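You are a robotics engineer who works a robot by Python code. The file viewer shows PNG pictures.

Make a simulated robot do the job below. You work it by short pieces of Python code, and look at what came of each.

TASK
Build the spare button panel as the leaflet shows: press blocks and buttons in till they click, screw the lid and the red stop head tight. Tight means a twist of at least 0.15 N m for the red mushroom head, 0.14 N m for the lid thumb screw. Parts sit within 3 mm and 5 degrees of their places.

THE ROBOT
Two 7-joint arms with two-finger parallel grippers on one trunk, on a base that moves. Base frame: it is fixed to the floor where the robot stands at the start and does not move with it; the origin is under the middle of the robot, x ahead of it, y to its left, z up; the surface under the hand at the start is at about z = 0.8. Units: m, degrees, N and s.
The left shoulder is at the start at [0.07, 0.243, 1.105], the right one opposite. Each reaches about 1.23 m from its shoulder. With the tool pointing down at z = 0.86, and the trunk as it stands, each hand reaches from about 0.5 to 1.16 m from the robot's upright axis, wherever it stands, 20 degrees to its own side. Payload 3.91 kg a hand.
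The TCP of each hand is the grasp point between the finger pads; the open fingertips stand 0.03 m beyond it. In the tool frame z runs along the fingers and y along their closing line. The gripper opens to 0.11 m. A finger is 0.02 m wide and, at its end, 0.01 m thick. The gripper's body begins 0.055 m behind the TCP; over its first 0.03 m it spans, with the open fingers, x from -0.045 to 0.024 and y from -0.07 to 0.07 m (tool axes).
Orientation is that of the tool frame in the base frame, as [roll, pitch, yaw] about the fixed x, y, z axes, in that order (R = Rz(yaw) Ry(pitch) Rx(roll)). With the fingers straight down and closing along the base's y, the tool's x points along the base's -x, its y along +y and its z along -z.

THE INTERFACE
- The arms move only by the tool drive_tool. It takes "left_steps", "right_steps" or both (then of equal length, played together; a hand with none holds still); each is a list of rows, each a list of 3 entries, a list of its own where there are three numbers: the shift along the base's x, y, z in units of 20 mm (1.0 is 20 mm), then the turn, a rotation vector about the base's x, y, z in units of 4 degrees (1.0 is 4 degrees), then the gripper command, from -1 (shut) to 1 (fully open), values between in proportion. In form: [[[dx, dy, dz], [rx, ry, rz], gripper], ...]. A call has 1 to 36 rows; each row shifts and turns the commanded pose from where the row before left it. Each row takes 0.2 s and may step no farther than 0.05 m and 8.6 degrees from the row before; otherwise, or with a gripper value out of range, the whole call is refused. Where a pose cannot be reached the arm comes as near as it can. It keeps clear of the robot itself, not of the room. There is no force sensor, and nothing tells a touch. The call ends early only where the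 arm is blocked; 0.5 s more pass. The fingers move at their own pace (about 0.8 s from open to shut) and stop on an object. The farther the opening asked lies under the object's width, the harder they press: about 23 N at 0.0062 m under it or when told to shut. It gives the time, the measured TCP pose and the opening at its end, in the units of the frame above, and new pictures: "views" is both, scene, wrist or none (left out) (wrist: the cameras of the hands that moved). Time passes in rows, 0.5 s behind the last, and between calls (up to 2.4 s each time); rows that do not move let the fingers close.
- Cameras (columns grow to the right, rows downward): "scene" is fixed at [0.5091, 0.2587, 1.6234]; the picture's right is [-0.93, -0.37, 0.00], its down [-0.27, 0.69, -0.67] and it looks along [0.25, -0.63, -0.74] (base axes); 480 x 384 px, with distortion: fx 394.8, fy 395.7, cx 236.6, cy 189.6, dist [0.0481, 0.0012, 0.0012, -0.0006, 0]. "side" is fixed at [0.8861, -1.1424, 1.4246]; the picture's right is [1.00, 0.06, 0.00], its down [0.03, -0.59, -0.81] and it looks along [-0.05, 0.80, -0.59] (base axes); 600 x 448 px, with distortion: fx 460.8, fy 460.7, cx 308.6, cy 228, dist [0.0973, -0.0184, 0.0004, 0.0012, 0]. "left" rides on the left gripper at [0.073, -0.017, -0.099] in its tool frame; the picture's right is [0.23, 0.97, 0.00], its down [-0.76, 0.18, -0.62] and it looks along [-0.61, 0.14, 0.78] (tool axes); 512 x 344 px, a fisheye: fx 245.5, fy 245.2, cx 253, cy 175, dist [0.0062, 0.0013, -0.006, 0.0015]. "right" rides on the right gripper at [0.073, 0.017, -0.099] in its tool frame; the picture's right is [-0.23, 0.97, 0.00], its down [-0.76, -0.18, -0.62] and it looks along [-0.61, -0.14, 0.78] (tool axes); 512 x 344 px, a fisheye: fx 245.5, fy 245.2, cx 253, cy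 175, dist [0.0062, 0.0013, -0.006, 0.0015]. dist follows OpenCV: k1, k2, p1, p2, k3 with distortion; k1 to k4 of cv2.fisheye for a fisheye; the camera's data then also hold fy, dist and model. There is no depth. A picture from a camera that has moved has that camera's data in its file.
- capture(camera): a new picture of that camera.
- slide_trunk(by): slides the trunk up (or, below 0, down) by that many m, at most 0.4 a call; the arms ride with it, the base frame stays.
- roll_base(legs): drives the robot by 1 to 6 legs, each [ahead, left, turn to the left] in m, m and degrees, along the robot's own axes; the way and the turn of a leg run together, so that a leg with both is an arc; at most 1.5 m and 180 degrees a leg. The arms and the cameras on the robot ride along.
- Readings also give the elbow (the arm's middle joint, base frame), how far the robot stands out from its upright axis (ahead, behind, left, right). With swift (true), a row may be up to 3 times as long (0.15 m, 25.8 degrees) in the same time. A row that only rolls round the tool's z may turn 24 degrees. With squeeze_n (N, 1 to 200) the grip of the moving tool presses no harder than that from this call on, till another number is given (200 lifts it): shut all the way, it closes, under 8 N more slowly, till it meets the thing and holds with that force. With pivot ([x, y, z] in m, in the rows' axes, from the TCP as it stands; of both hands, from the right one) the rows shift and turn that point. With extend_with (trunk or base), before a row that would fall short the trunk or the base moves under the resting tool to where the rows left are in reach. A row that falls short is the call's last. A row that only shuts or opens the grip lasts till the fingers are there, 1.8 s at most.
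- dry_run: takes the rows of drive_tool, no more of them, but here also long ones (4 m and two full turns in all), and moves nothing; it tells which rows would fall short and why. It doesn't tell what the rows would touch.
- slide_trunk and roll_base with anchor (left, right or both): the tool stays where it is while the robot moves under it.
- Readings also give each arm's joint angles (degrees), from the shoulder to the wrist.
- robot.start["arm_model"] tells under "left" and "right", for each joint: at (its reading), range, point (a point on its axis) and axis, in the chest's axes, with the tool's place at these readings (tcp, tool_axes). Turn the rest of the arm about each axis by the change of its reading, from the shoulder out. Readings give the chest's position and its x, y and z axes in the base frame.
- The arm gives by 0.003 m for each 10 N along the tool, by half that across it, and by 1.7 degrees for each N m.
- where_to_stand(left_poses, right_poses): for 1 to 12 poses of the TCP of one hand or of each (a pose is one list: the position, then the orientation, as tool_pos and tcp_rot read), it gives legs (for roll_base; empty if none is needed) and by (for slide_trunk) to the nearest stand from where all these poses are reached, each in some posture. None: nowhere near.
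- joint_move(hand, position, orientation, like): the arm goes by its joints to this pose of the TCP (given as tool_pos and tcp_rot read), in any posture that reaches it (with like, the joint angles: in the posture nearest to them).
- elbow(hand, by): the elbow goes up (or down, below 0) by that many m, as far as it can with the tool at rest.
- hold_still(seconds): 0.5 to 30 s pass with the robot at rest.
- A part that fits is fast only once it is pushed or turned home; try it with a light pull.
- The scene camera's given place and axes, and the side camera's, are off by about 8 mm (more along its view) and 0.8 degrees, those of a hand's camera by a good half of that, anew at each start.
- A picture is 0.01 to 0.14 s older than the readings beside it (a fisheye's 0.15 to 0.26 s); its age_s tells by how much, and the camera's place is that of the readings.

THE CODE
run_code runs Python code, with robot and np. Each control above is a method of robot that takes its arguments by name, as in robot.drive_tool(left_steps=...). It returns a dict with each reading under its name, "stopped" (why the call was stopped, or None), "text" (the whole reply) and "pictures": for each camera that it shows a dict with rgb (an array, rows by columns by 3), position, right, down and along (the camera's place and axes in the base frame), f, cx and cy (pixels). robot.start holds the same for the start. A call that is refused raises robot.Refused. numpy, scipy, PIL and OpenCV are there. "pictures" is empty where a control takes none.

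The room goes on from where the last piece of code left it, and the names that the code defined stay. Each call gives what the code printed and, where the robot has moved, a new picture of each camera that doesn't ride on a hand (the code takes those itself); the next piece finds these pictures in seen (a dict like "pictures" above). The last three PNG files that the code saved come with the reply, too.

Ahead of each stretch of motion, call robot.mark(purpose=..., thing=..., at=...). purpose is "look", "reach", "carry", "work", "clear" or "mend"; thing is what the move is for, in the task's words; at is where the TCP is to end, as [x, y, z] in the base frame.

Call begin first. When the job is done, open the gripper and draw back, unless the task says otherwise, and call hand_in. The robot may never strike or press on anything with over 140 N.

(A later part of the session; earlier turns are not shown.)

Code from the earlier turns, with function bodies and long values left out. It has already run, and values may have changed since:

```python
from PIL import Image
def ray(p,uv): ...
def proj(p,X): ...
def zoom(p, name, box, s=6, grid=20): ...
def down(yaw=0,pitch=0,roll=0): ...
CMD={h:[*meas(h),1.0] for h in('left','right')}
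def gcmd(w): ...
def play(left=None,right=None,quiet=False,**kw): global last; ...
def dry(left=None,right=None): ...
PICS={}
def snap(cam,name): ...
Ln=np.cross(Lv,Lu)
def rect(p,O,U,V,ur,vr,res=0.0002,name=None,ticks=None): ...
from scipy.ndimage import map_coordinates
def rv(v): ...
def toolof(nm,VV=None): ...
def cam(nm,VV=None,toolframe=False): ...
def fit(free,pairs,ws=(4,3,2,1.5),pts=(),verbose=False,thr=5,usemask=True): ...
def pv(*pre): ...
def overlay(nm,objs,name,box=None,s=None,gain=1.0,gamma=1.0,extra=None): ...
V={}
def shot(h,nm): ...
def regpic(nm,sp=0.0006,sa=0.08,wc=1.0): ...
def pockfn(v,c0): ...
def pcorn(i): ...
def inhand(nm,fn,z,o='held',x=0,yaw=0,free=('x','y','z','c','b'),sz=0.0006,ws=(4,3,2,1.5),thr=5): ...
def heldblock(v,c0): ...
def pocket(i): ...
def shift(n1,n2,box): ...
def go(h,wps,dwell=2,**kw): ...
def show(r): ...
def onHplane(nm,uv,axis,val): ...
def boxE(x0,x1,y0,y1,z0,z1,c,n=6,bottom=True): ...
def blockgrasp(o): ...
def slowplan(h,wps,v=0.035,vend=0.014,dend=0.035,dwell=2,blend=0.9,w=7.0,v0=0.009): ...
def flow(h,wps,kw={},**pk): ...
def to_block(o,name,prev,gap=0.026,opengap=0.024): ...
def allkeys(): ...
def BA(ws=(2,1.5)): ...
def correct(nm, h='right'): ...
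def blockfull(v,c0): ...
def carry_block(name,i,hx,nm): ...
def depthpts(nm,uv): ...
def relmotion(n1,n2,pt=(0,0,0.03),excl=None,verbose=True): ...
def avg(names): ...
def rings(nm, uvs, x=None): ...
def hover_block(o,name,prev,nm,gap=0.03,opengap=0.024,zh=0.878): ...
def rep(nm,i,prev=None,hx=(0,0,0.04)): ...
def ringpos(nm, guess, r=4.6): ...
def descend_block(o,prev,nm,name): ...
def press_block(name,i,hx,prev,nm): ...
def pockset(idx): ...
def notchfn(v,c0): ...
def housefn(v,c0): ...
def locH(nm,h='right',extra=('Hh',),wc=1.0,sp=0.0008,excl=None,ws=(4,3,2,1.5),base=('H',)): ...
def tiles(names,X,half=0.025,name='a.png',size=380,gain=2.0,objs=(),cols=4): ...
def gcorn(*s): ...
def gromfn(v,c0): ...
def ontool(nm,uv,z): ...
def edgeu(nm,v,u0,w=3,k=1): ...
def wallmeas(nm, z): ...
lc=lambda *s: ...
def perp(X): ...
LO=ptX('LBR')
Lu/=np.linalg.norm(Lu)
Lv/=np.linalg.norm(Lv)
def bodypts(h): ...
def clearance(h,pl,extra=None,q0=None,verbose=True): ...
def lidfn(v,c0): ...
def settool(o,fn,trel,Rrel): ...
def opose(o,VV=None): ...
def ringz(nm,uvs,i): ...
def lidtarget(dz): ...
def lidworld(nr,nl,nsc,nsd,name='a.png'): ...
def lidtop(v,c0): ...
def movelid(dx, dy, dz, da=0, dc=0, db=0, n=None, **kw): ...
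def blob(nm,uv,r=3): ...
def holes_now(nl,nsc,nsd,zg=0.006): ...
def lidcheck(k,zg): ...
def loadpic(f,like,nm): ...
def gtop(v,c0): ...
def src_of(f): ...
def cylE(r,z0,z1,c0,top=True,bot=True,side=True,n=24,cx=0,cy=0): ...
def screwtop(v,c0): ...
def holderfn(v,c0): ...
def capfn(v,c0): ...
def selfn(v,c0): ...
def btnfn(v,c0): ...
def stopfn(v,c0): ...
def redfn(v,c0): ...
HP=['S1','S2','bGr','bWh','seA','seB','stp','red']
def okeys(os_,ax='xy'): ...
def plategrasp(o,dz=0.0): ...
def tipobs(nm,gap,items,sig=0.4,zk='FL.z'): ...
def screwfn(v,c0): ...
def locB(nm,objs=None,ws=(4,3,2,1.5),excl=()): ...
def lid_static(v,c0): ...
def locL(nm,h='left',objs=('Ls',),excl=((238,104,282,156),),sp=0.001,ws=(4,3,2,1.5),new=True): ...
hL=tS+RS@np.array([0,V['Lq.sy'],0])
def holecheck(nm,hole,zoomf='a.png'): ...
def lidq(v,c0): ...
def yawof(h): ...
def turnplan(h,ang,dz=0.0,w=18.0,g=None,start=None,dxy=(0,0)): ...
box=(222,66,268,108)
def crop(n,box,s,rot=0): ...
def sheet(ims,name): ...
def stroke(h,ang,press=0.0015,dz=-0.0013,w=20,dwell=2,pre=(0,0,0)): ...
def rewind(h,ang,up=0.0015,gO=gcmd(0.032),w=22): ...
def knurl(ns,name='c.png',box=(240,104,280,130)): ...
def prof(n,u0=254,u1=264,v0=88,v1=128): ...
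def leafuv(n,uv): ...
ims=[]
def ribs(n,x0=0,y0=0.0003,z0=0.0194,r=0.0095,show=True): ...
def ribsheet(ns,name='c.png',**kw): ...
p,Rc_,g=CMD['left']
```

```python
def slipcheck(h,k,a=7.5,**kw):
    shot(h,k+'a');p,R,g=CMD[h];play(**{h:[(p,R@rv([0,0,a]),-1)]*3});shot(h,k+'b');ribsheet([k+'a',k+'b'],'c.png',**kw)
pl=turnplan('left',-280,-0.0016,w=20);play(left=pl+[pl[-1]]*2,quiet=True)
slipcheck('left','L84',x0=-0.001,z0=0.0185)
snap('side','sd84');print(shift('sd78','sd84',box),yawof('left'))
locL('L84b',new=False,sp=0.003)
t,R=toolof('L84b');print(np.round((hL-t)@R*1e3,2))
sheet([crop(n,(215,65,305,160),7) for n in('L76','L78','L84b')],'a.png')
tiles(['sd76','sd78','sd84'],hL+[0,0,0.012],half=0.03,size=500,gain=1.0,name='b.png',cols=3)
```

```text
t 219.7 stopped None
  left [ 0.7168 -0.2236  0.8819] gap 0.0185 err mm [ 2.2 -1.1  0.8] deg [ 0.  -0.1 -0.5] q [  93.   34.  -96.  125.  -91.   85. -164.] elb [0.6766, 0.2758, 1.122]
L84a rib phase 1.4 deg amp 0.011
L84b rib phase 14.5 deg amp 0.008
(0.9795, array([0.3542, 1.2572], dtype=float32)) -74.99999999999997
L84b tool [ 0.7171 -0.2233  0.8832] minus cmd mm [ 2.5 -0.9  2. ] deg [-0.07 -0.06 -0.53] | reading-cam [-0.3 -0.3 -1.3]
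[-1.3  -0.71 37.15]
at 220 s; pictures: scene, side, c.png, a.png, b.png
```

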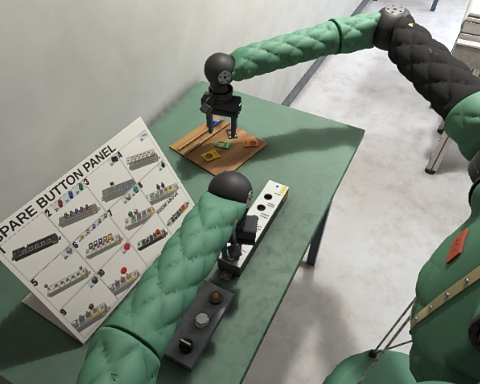

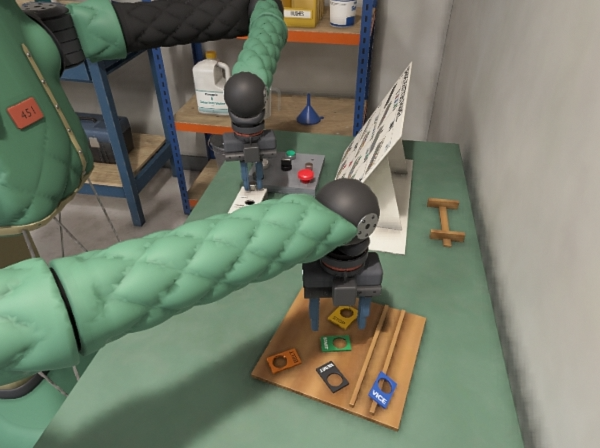

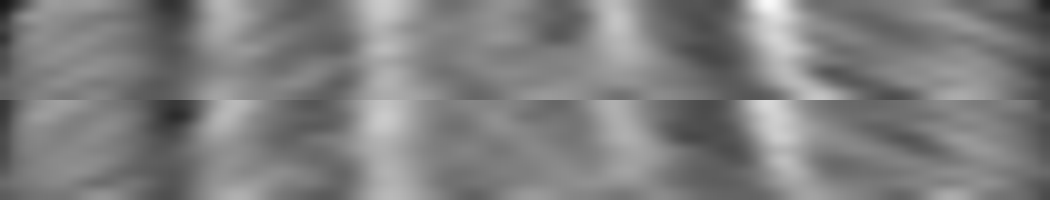

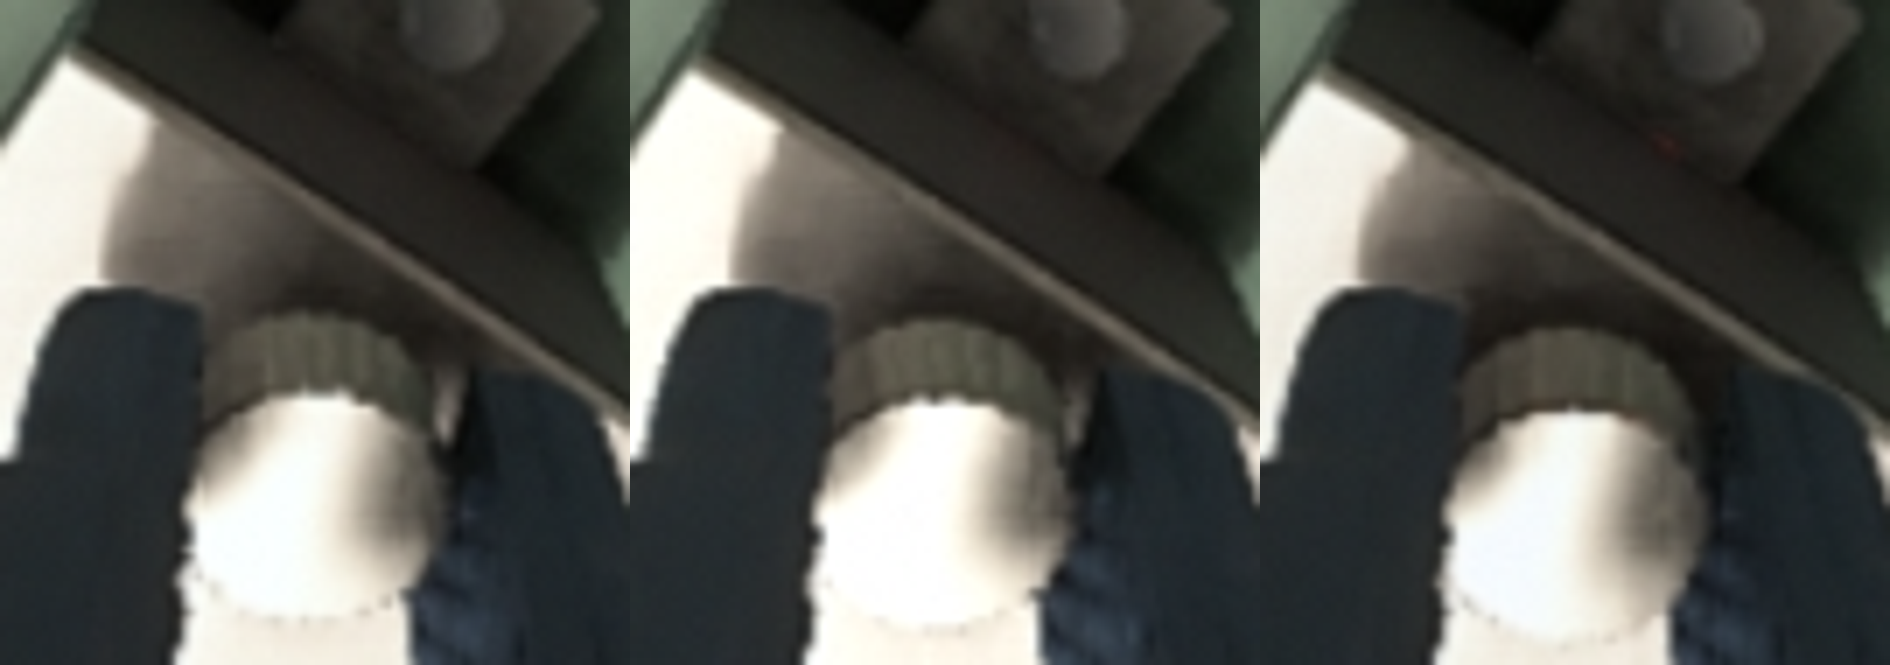

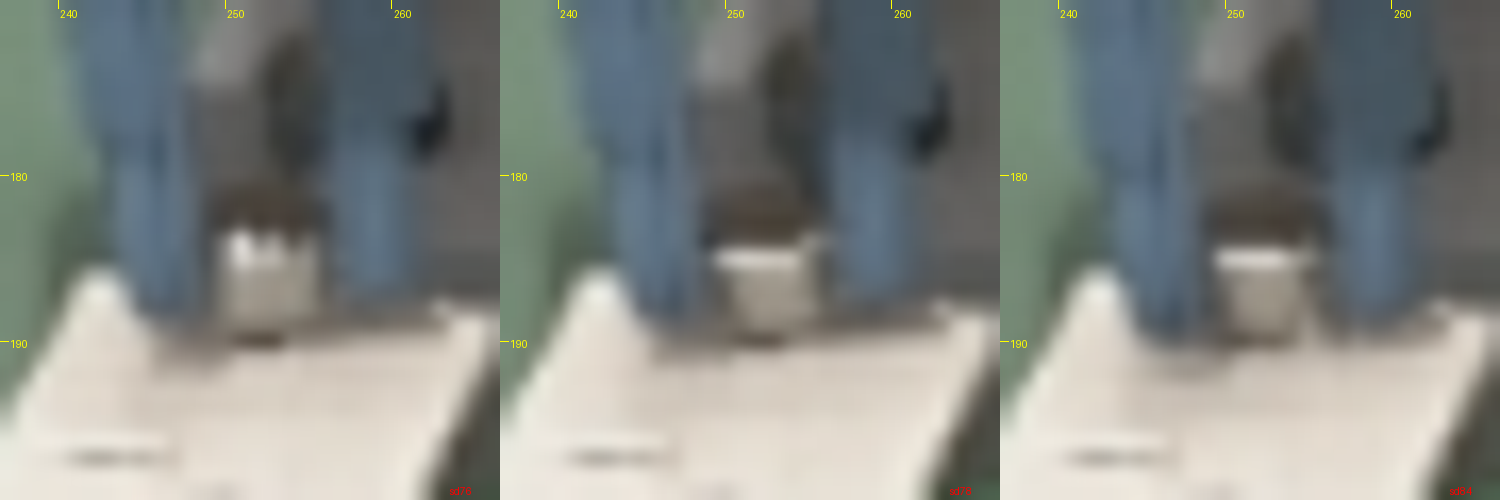

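```python
def cycle(h,k,ang=325,up=0.0012,press=0.0008,dz=-0.0007,kw={}):
    rewind(h,ang,up=up);shot(h,k+'r')
    stroke(h,ang-7.5,press=press,dz=dz);slipcheck(h,k,**kw)
    snap('side','sd'+k[1:])
cycle('left','L85',kw=dict(x0=-0.001,z0=0.0175))
for n in('L77','L79','L85r'): print(n,np.round(prof(n)*100).astype(int).tolist())
t,R=locL('L85r',new=False,sp=0.003);print(np.round((hL-t)@R*1e3,2))
sheet([crop(n,(215,65,305,160),6) for n in('L79','L85r','L85b')],'a.png')
tiles(['sd76','sd84','sd85'],hL+[0,0,0.012],half=0.03,size=500,gain=1.0,name='b.png',cols=3)
```

```text
t 224.1 stopped None
  left [ 0.714  -0.2231  0.8832] gap 0.0319 err mm [-0.6 -0.6  0.9] deg [-0.  -0.   0.1] q [ 91.  35. -94. 125. -92.  87. 161.] elb [0.6779, 0.2796, 1.109]
t 229.1 stopped None
  left [ 0.7172 -0.2221  0.8804] gap 0.0186 err mm [ 2.6  0.4 -0.4] deg [-0.2  0.2 -0.2] q [  93.   34.  -96.  125.  -91.   85. -157.] elb [0.6793, 0.2769, 1.1238]
t 229.8 stopped None
  left [ 0.7172 -0.2221  0.8804] gap 0.0186 err mm [ 2.6  0.4 -0.4] deg [-0.1  0.2 -0. ] q [  94.   34.  -97.  125.  -90.   84. -164.] elb [0.6756, 0.2772, 1.1267]
L85a rib phase 4.1 deg amp 0.011
L85b rib phase 1.4 deg amp 0.009
L77 [2, 2, 2, 2, 2, 2, 2, 2, 8, 16, 13, 6, 5, 6, 6, 5, 5, 3, 3, 3, 4, 7, 10, 11, 12, 14, 15, 16, 17, 17, 16, 16, 25, 38, 44, 40, 39, 39, 40, 40]
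L79 [2, 2, 2, 2, 2, 2, 2, 2, 2, 1, 3, 16, 16, 14, 10, 8, 7, 6, 5, 4, 3, 3, 3, 4, 9, 11, 11, 12, 14, 14, 15, 16, 16, 15, 13, 13, 21, 24, 24, 24]
L85r [2, 2, 2, 2, 2, 2, 2, 2, 2, 1, 3, 14, 13, 12, 8, 6, 5, 4, 3, 3, 2, 2, 3, 5, 8, 9, 9, 10, 11, 13, 13, 13, 13, 12, 14, 23, 28, 28, 27, 27]
L85r tool [ 0.7164 -0.2232  0.8839] minus cmd mm [ 1.8 -0.7  1.5] deg [-0.03  0.01  0.08] | reading-cam [-2.4  0.1 -0.7]
[-1.39  0.87 37.85]
at 230 s; pictures: scene, side, c.png, a.png, b.png
```

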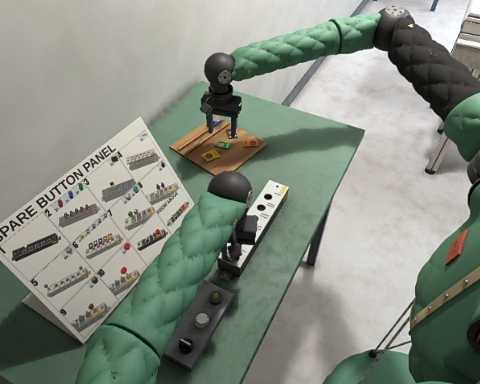

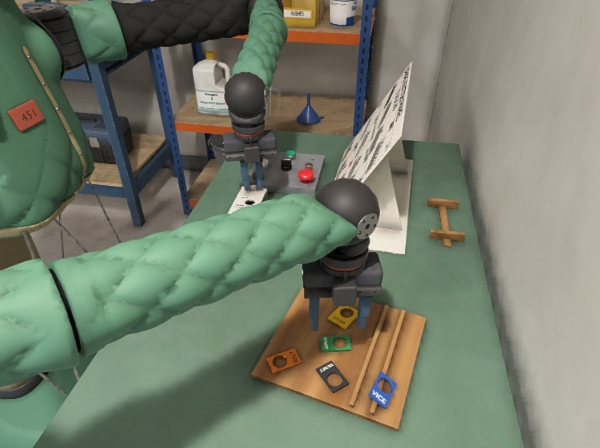

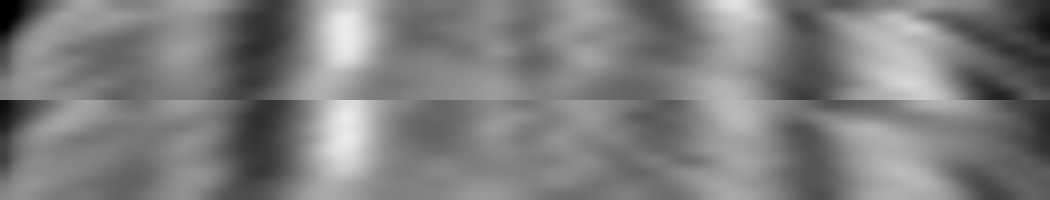

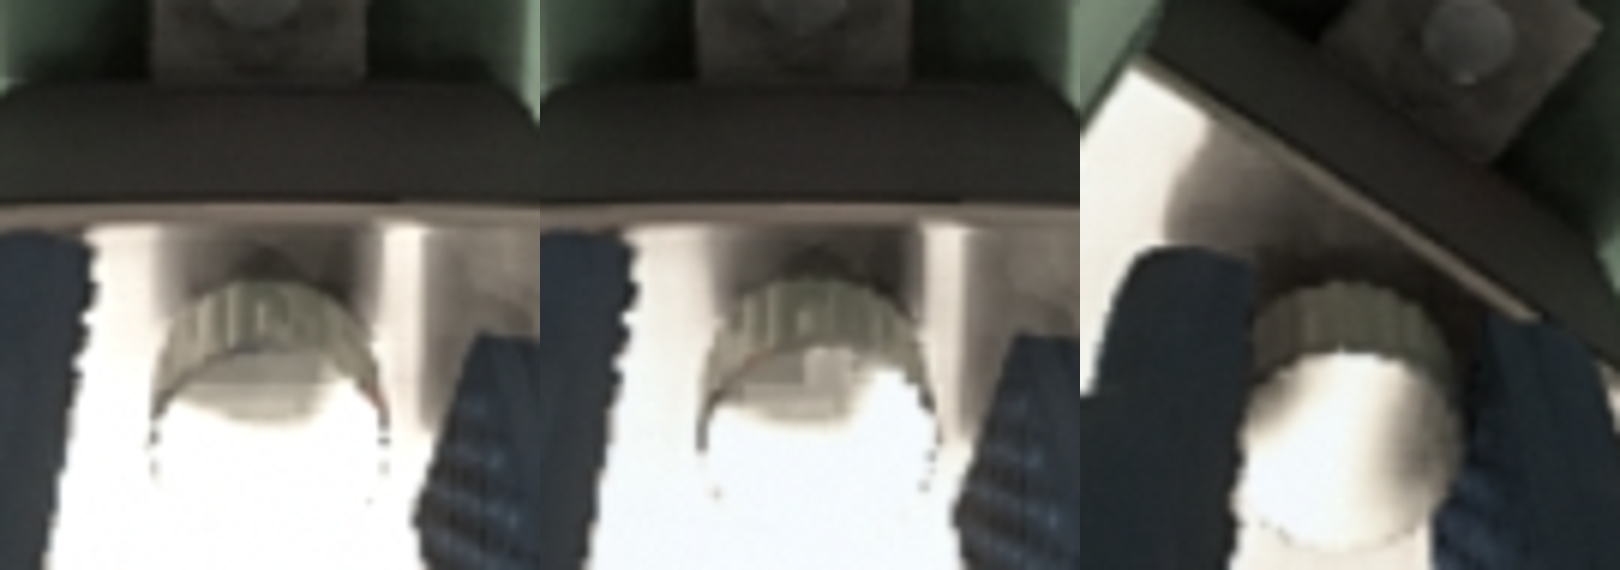

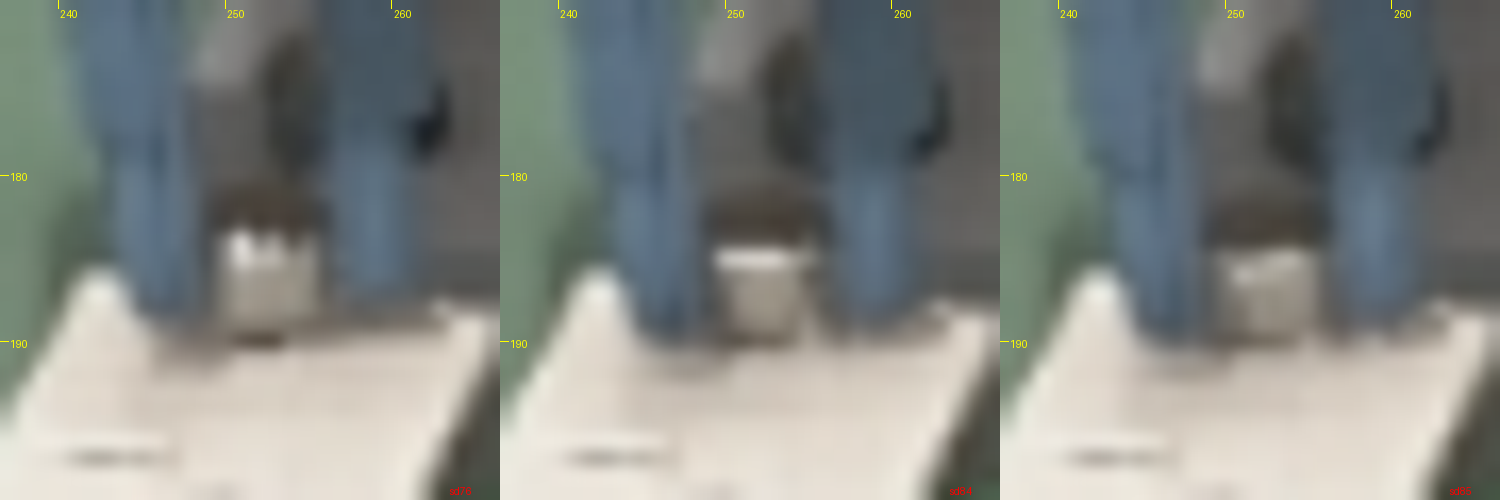

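```python
cycle('left','L86',kw=dict(x0=-0.001,z0=0.018))
for n in('L85r','L86r'): print(n,np.round(prof(n)*100).astype(int).tolist())
t,R=locL('L86r',new=False,sp=0.003);print(np.round((hL-t)@R*1e3,2))
sheet([crop(n,(215,65,305,160),6) for n in('L86r','L86a','L86b')],'a.png')
tiles(['sd84','sd85','sd86'],hL+[0,0,0.012],half=0.03,size=500,gain=1.0,name='b.png',cols=3)
```

```text
t 234.2 stopped None
  left [ 0.7154 -0.2229  0.8832] gap 0.0316 err mm [ 0.8 -0.4  1.2] deg [-0.1  0.   0. ] q [ 94.  35. -96. 125. -90.  85. 161.] elb [0.6773, 0.2769, 1.1211]
t 239.2 stopped None
  left [ 0.7154 -0.2222  0.8827] gap 0.0185 err mm [0.8 0.3 2.2] deg [ 0.3 -0.1  0.2] q [  95.   34.  -97.  125.  -90.   84. -156.] elb [0.6773, 0.2782, 1.1273]
t 240.0 stopped None
  left [ 0.7155 -0.2221  0.8826] gap 0.0184 err mm [0.9 0.4 2.1] deg [ 0.1 -0.2 -0. ] q [  95.   34.  -97.  125.  -90.   84. -164.] elb [0.6775, 0.2782, 1.1285]
L86a rib phase 0.5 deg amp 0.016
L86b rib phase 8.6 deg amp 0.009
L85r [2, 2, 2, 2, 2, 2, 2, 2, 2, 1, 3, 14, 13, 12, 8, 6, 5, 4, 3, 3, 2, 2, 3, 5, 8, 9, 9, 10, 11, 13, 13, 13, 13, 12, 14, 23, 28, 28, 27, 27]
L86r [2, 2, 2, 2, 2, 2, 2, 2, 2, 1, 2, 12, 14, 14, 9, 7, 6, 5, 4, 4, 3, 3, 4, 8, 11, 11, 13, 14, 15, 16, 16, 16, 17, 18, 21, 28, 30, 31, 31, 31]
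L86r tool [ 0.716  -0.2226  0.8849] minus cmd mm [ 1.4 -0.2  2.9] deg [-0.16  0.01  0.02] | reading-cam [-0.6 -0.3 -1.7]
[-1.71  1.4  38.89]
at 240 s; pictures: scene, side, c.png, a.png, b.png
```

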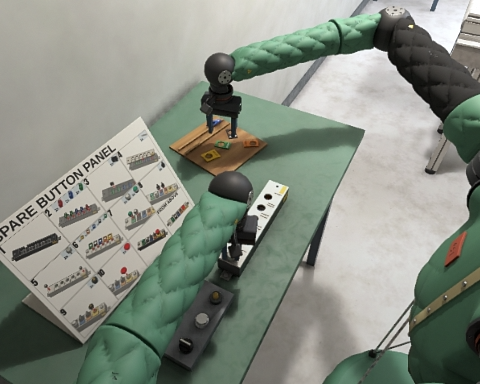

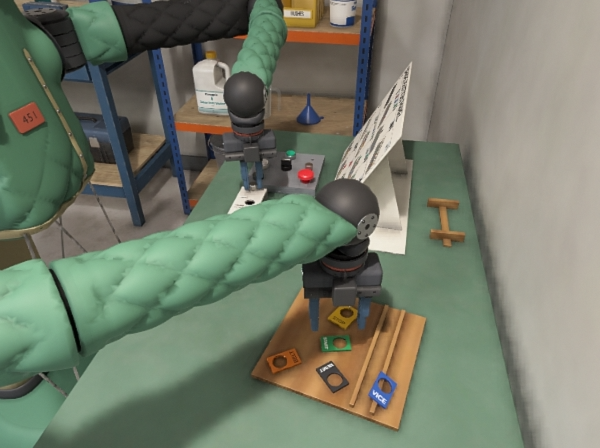

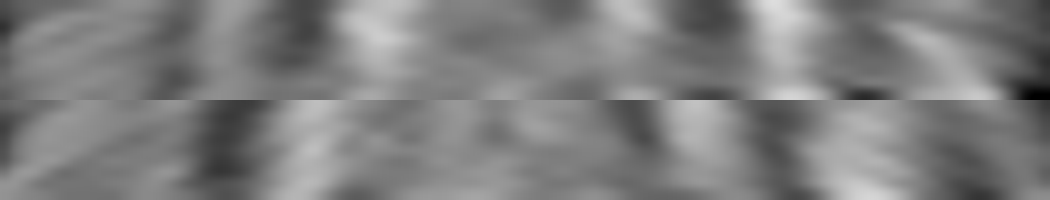

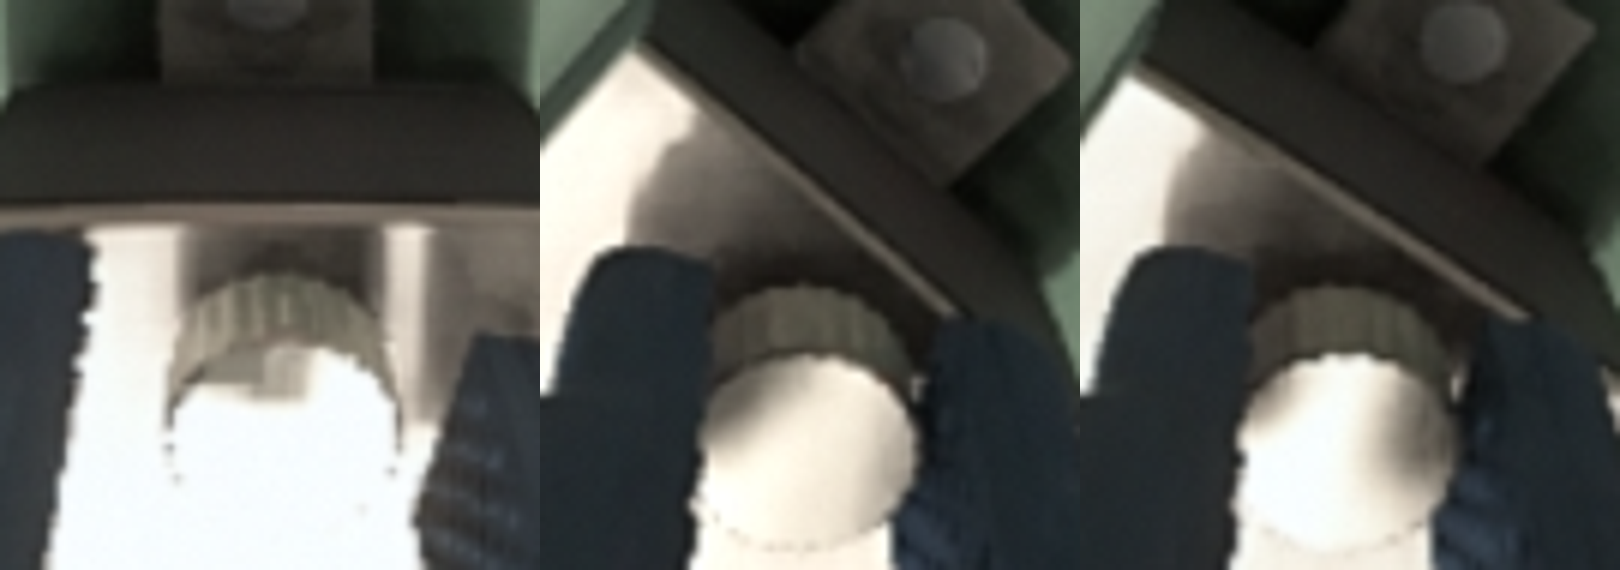

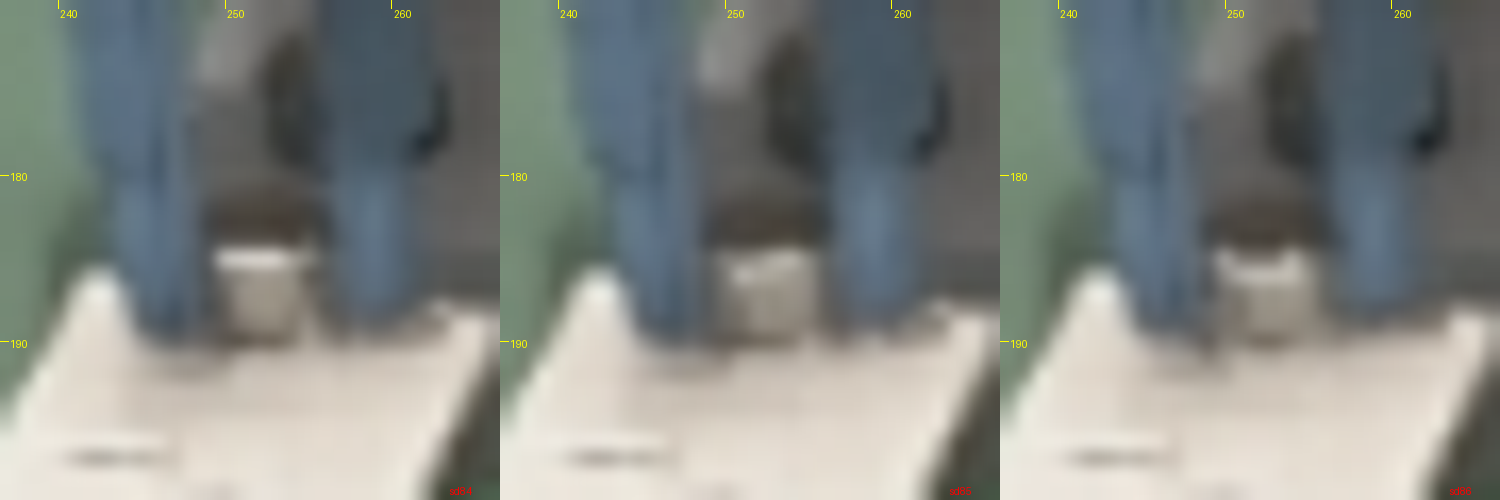

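```python
p,Rc_,g=CMD['left'];gO=gcmd(0.036)
S=opose('S1')[0]+[0,0,V['Sc.h']];pH=S+[0,0,0.0295+0.020]+[-0.0018,0.002,0]
robot.mark(purpose='reach',thing='lid thumb screw',at=[float(x) for x in pH])
pre=[(p+[0,0,0.001],Rc_,gO),(p+[0,0,0.002],Rc_,gO)]
old=list(CMD['left']);CMD['left']=list(pre[-1])
pl=slowplan('left',[(p+[0,0,0.045],down(-55),gO),((p+pH)/2+[0,0,0.04],down(20),gO),(pH+[0,0,0.012],down(92),gO),(pH,down(100),gO)],v=0.03,w=16,blend=0.6)
CMD['left']=old;pl=pre+pl;print(len(pl));clearance('left',pl)
play(left=pl)
t,R=locB('L87',['B','S1','seB','stp','bWh','seA','bGr'])
fit(['S1.x','S1.y'],[('L87','S1')],ws=(2,1.5),thr=3);pv('S1')
S=opose('S1')[0]+[0,0,V['Sc.h']];print('S1 top in tool',np.round((S-t)@R*1e3,2))
overlay('L87',['B']+HP,'a.png',(100,0,512,250),3.5,gamma=0.8)
```

```text
18
min hand-leaflet 0.044 hand-wall 0.351 forearm axis-leaflet 0.212 lowest 0.852 elbow z 1.127 ikerr 0.0000 [  99.   46. -101.  115.  -87.   83.  -12.]
Traceback (most recent call last):
  File "code140", line 8, in <module>
    play(left=pl)
    ~~~~^^^^^^^^^
  File "code4", line 63, in play
    r=robot.drive_tool(**a,**kw); last=r
Refused: row 4 steps farther than a row can; nothing moved
at 240 s; pictures: scene, side
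```

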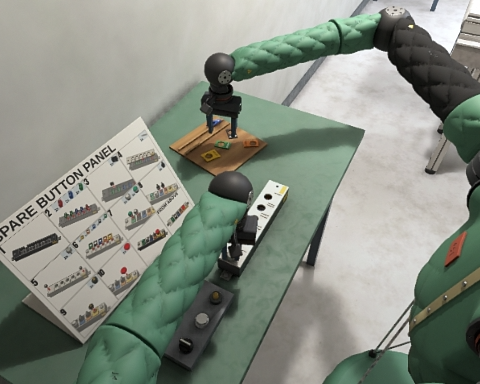

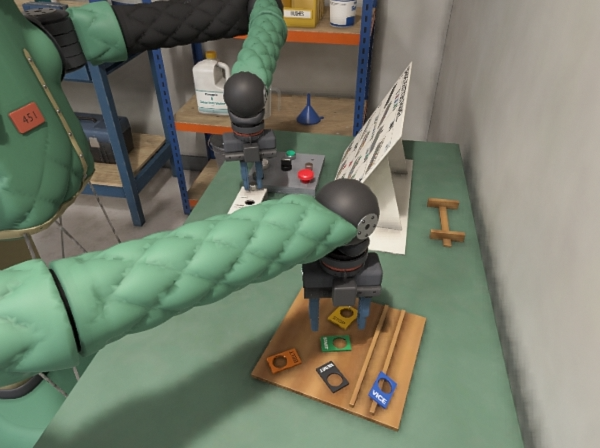

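```python
old=list(CMD['left']);CMD['left']=list(pre[-1])
pl=slowplan('left',[(p+[0,0,0.04],down(-58),gO),((p+pH)/2+[0,0,0.035],down(-10),gO),(pH+[0,0,0.012],down(34),gO),(pH,down(40),gO)],v=0.03,w=8.2,blend=0.6)
CMD['left']=old;pl=pre+pl;print(len(pl));clearance('left',pl)
play(left=pl)
t,R=locB('L87',['B','S1','seB','stp','bWh','seA','bGr'])
fit(['S1.x','S1.y'],[('L87','S1')],ws=(2,1.5),thr=3);pv('S1')
S=opose('S1')[0]+[0,0,V['Sc.h']];print('S1 top in tool',np.round((S-t)@R*1e3,2))
overlay('L87',['B']+HP,'a.png',(50,0,462,250),3.5,gamma=0.8)
```

```text
20
min hand-leaflet 0.049 hand-wall 0.342 forearm axis-leaflet 0.212 lowest 0.852 elbow z 1.127 ikerr 0.0000 [ 97.  47. -99. 115. -87.  84. -72.]
t 244.0 stopped None
  left [ 0.8382 -0.0779  0.8902] gap 0.0355 err mm [0.6 0.8 0.7] deg [ 0.1  0.2 -0.2] q [ 97.  47. -99. 115. -88.  84. -72.] elb [0.6079, 0.3731, 1.1323]
L87 tool [ 0.8389 -0.0799  0.8915] minus cmd mm [ 1.3 -1.2  2. ] deg [ 0.27  0.17 -0.25] | reading-cam [-0.7  2.  -1.3]
S1 x=839.52(0.07) y=-80.67(0.07) c=-6.50(0.00) z=0.00(0.00)
S1 top in tool [ 0.05 -1.27 51.48]
at 244 s; pictures: scene, side, a.png
```

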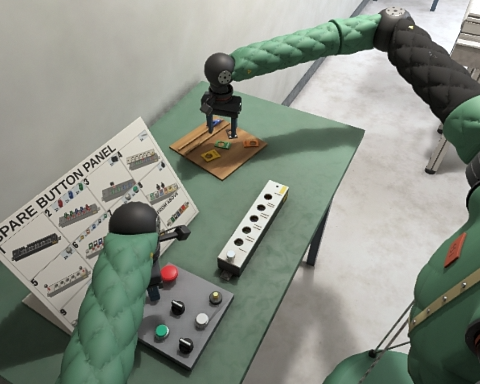

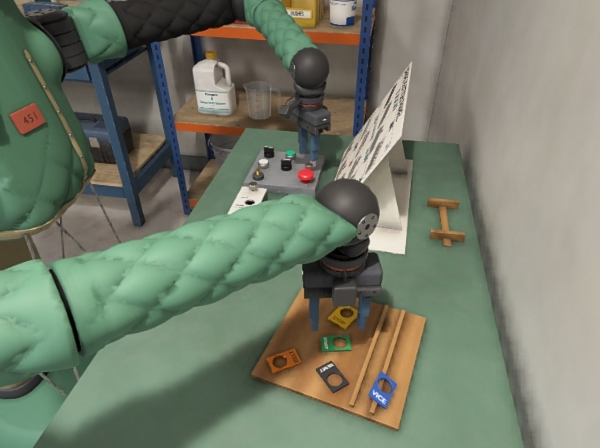

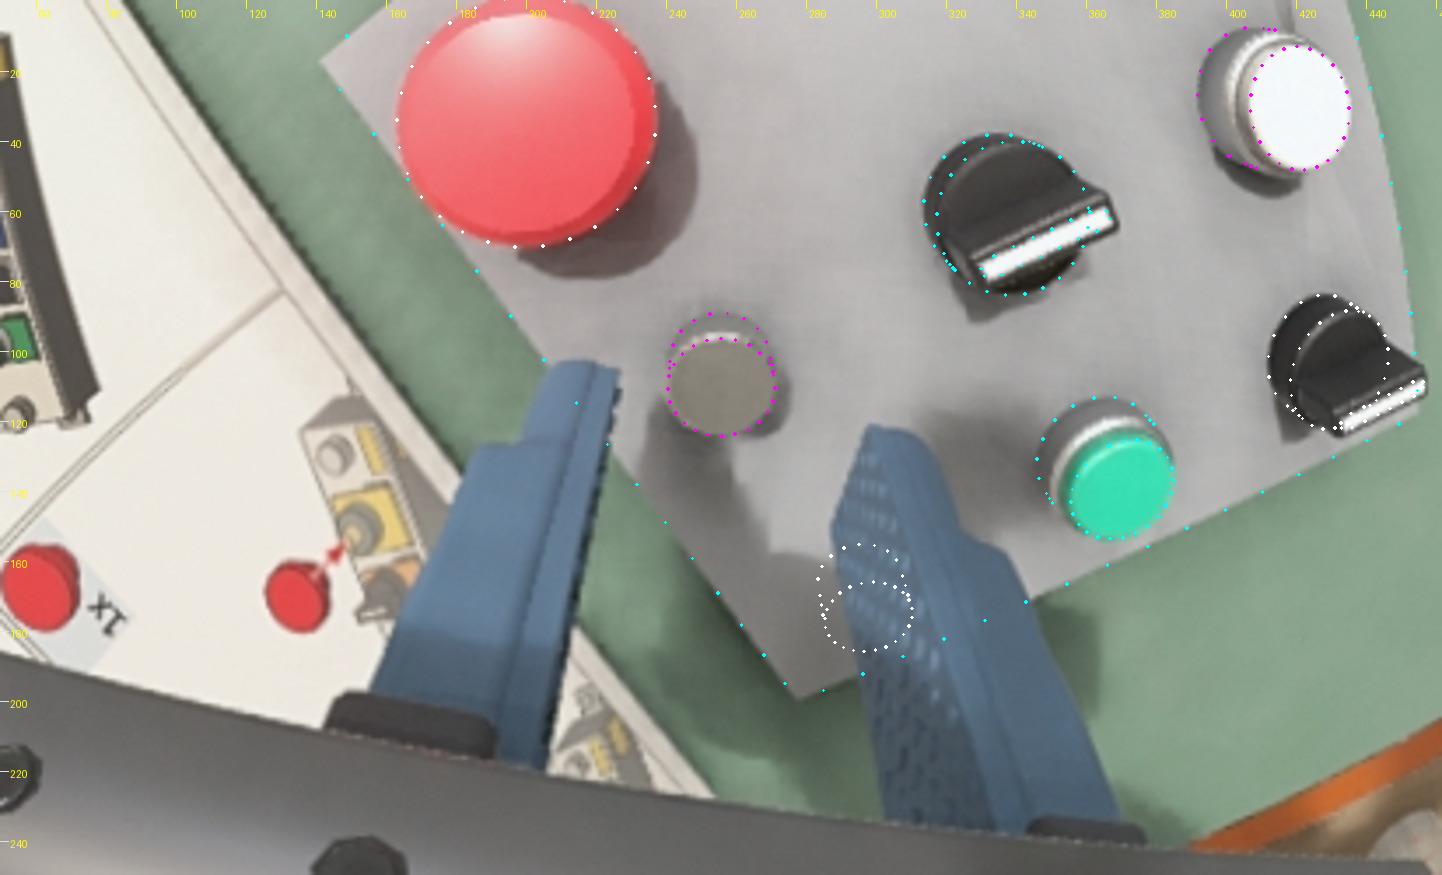

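```python
p,Rc_,g=CMD['left'];tgt=p+(S+[0,0,0.0178]-t)
go('left',[(tgt,None,None)],v=0.012)
t,R=locB('L88',['B','S1','seB','bWh','seA','bGr'])
fit(['S1.x','S1.y'],[('L88','S1')],ws=(2,1.5),thr=3);S=opose('S1')[0]+[0,0,V['Sc.h']]
e=(S-t)@R;print('S1 top in tool',np.round(e*1e3,2))
p,Rc_,g=CMD['left']
if np.hypot(e[0],e[1])<0.003:
    d=R@np.array([e[0],e[1],0])*(np.hypot(e[0],e[1])>0.0007)
    play(left=[(p+d,Rc_,g)]*int(np.any(d))+[(p+d,Rc_,-1)]*4)
    t,R=locB('L89',['B','seB','bWh','seA','bGr'])
    fit(['S1.x','S1.y'],[('L89','S1')],ws=(2,1.5),usemask=False,thr=3);S=opose('S1')[0]+[0,0,V['Sc.h']]
    e=(S-t)@R;print('S1 top in tool',np.round(e*1e3,2));overlay('L89',['S1'],'a.png',(210,90,310,190),7,gamma=0.8)
```

```text
t 245.5 stopped None
  left [ 0.8387 -0.0802  0.8578] gap 0.0355 err mm [ 0.5 -0.8  2. ] deg [ 0.1  0.2 -0.3] q [  94.   46. -100.  114.  -91.   82.  -72.] elb [0.6123, 0.3676, 1.1198]
L88 tool [ 0.8389 -0.0817  0.8569] minus cmd mm [ 0.7 -2.2  1.1] deg [ 0.26  0.11 -0.26] | reading-cam [-0.2  1.5  0.9]
S1 top in tool [-1.06  0.12 16.87]
t 246.8 stopped None
  left [ 0.8412 -0.0795  0.8575] gap 0.0186 err mm [ 2.2 -0.8  1.7] deg [0.2 0.3 0.3] q [  94.   46. -100.  114.  -90.   82.  -72.] elb [0.6129, 0.3689, 1.1222]
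L89 tool [ 0.8405 -0.0814  0.8572] minus cmd mm [ 1.5 -2.8  1.3] deg [0.39 0.29 0.19] | reading-cam [0.7 1.9 0.3]
S1 top in tool [ 0.22  0.26 17.16]
at 247 s; pictures: scene, side, a.png
```

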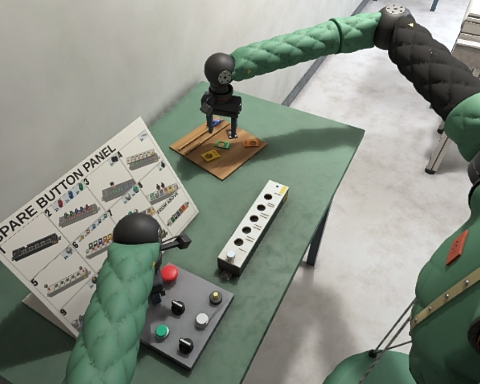

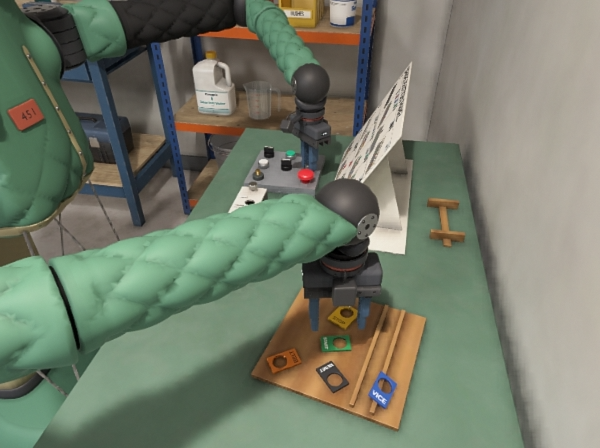

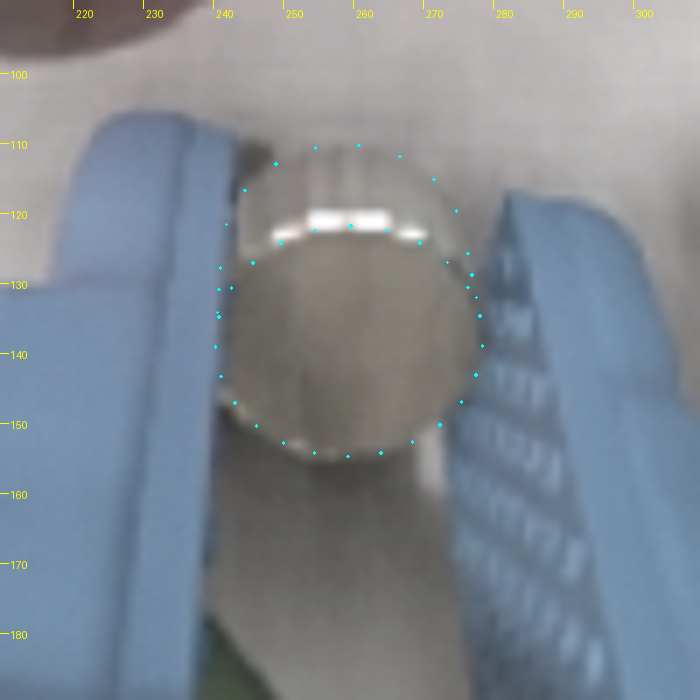

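```python
V['Sh.x'],V['Sh.y'],V['Sh.z']=e
tS,RS=opose('Ls');hR=tS+RS@np.array([0,-V['Lq.sy'],0])
p,Rc_,g=CMD['left'];hv=hR+[-0.0022,0.001,0.0635]
wps=[(p+[0,0,0.03],Rc_,-1),(p+[-0.010,-0.018,0.068],down(52),-1),((p+hv)/2+[0,0,0.042],down(140),-1),(hv+[0,0,0.012],down(234),-1),(hv,down(240),-1)]
pl=slowplan('left',wps,v=0.03,w=8.2,blend=0.5,v0=0.008);print(len(pl));clearance('left',pl);print(dry(left=pl)['text'])
robot.mark(purpose='carry',thing='lid thumb screw',at=[float(x) for x in hv])
play(left=pl)
t,R=locL('L90',sp=0.003);snap('scene','sc90');snap('side','sd90')
print('hole in tool (fit)',np.round((hR-t)@R*1e3,2))
overlay('L90',['Ls','Sh'],'a.png',(150,0,370,170),5.5,gamma=1.0)
tiles(['sc90','sd90'],hR+[0,0,0.02],half=0.04,size=500,gain=1.0,name='b.png')
```

```text
30
min hand-leaflet 0.037 hand-wall 0.341 forearm axis-leaflet 0.199 lowest 0.837 elbow z 1.125 ikerr 0.0000 [ 104.    3. -101.  107.  -79.   76.  161.]
every row is in reach
every row is in reach
t 253.3 stopped None
  left [ 0.6862 -0.4877  0.9097] gap 0.0186 err mm [ 0.5 -0.   0.2] deg [ 0.1 -0.1 -0.1] q [ 102.    4. -100.  108.  -82.   77.  162.] elb [0.7394, 0.0033, 1.2127]
L90 tool [ 0.6872 -0.4882  0.912 ] minus cmd mm [ 1.4 -0.6  2.4] deg [ 0.02 -0.01  0.  ] | reading-cam [-1.   0.5 -2.3]
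hole in tool (fit) [-0.03  0.87 65.94]
at 253 s; pictures: scene, side, a.png, b.png
```

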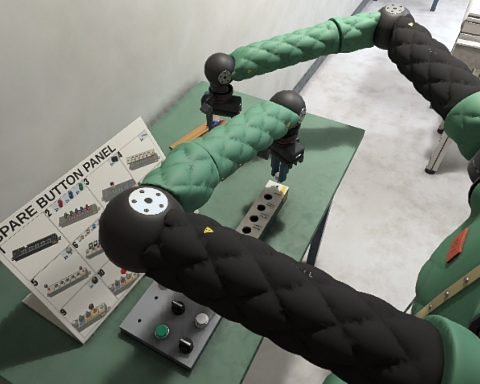

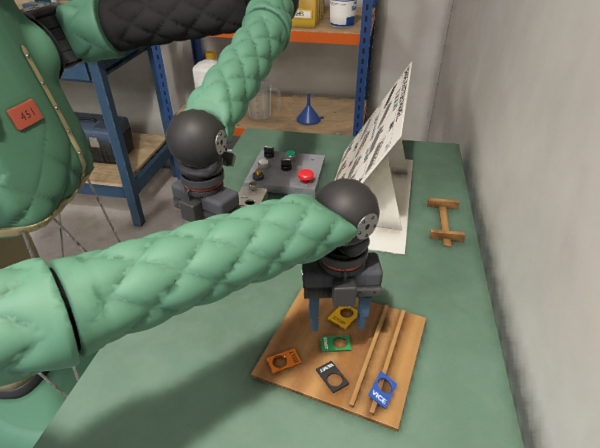

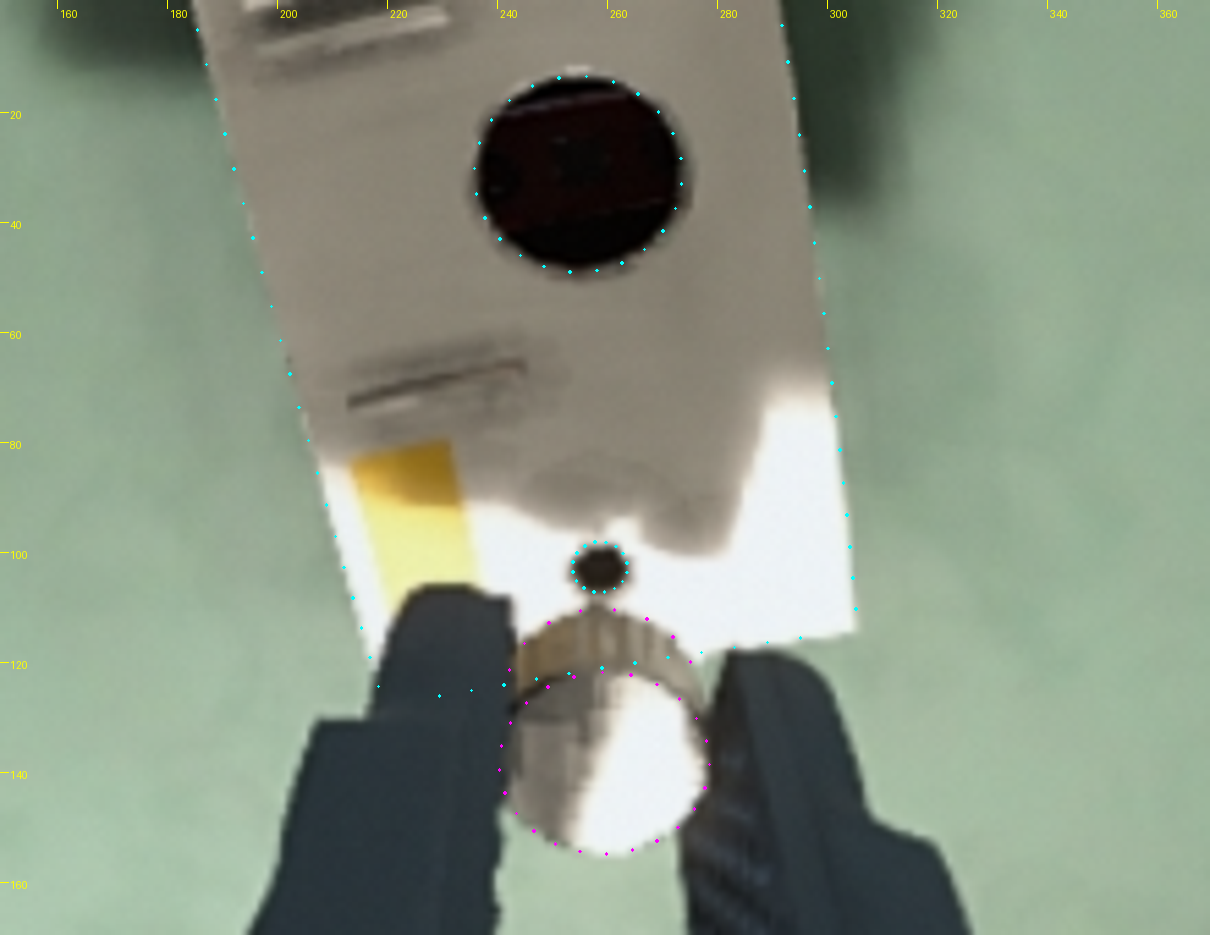

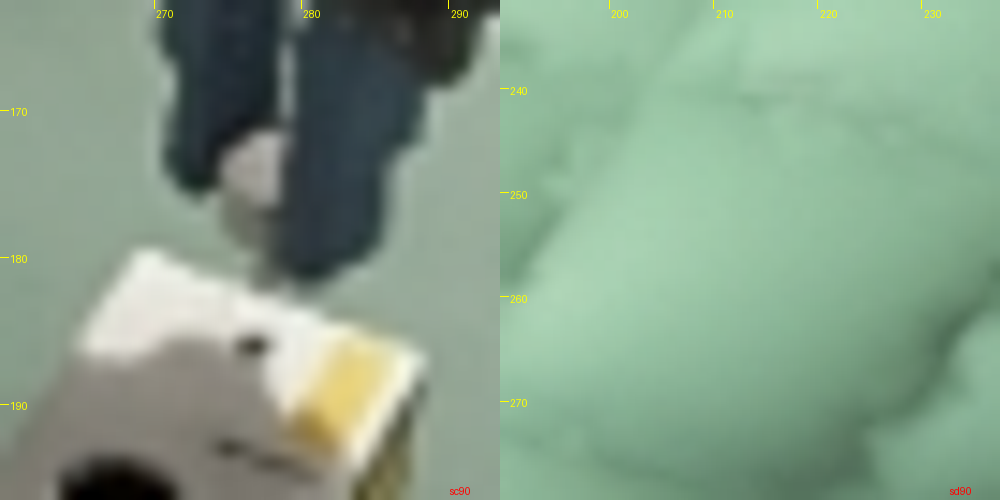

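```python
p,Rc_,g=CMD['left'];d=R@np.array([0.0005,0.0005,0]);d[2]=-0.010
go('left',[(p+d,None,None)],n=3)
t,R=holecheck('L91',hR)
zoom(PICS['L91'],'c.png',(235,90,280,125),16,5)
```

```text
t 254.3 stopped None
  left [ 0.6873 -0.4876  0.9013] gap 0.0186 err mm [ 0.9 -0.1  1.8] deg [ 0.1 -0.1 -0.1] q [ 102.    4. -101.  108.  -82.   77.  162.] elb [0.7406, 0.0044, 1.2034]
L91 tool [ 0.6888 -0.4885  0.9019] minus cmd mm [ 2.4 -1.1  2.3] deg [ 0.03 -0.04 -0.02] | reading-cam [-1.5  0.9 -0.6]
hole in tool (fit) [-0.61 -0.73 55.81]
at 254 s; pictures: scene, side, a.png, c.png
```

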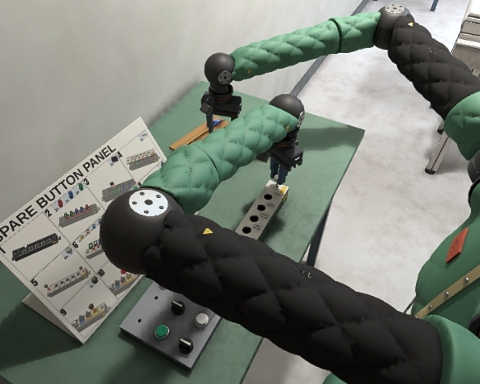

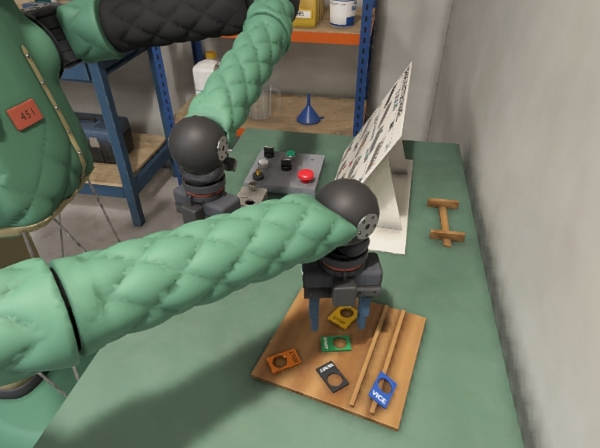

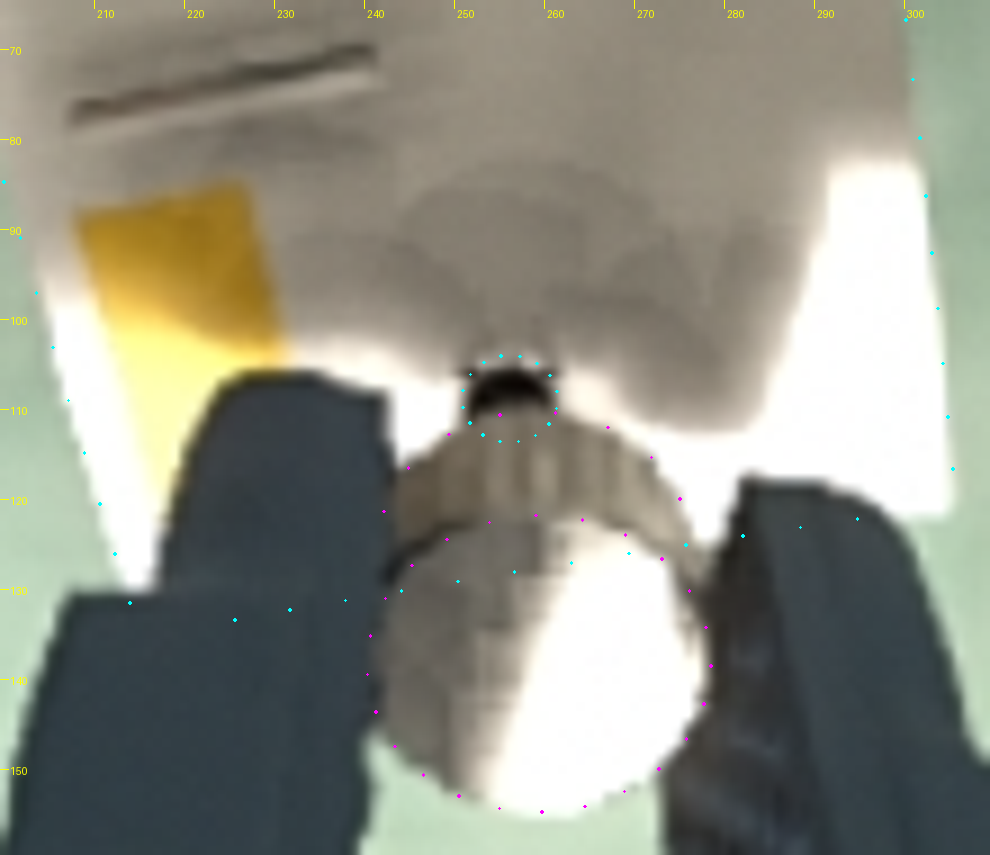

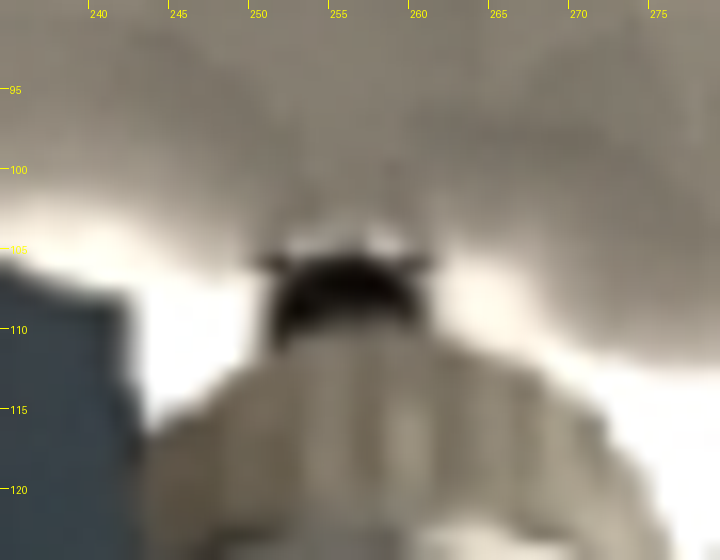

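```python
p,Rc_,g=CMD['left'];d=R@np.array([-0.0002,-0.0008,0]);d[2]=0
go('left',[(p+d+[0,0,-0.0015],None,None),(p+d+[0,0,-0.007],None,None)],n=4)
t,R=holecheck('L92',hR)
print(shift('L91','L92',(245,112,275,128)))
```

```text
t 255.6 stopped None
  left [ 0.6861 -0.4883  0.8944] gap 0.0186 err mm [ 0.5 -1.   1.9] deg [ 0.  -0.1 -0.1] q [ 102.    4. -101.  108.  -83.   76.  162.] elb [0.7387, 0.0012, 1.2021]
L92 tool [ 0.6874 -0.4882  0.8953] minus cmd mm [ 1.7 -1.   2.7] deg [-0.11 -0.08  0.01] | reading-cam [-1.3 -0.1 -0.9]
hole in tool (fit) [-0.07  0.6  49.23]
(0.6803, array([-3.0795, -0.3607], dtype=float32))
at 256 s; pictures: scene, side, a.png
```

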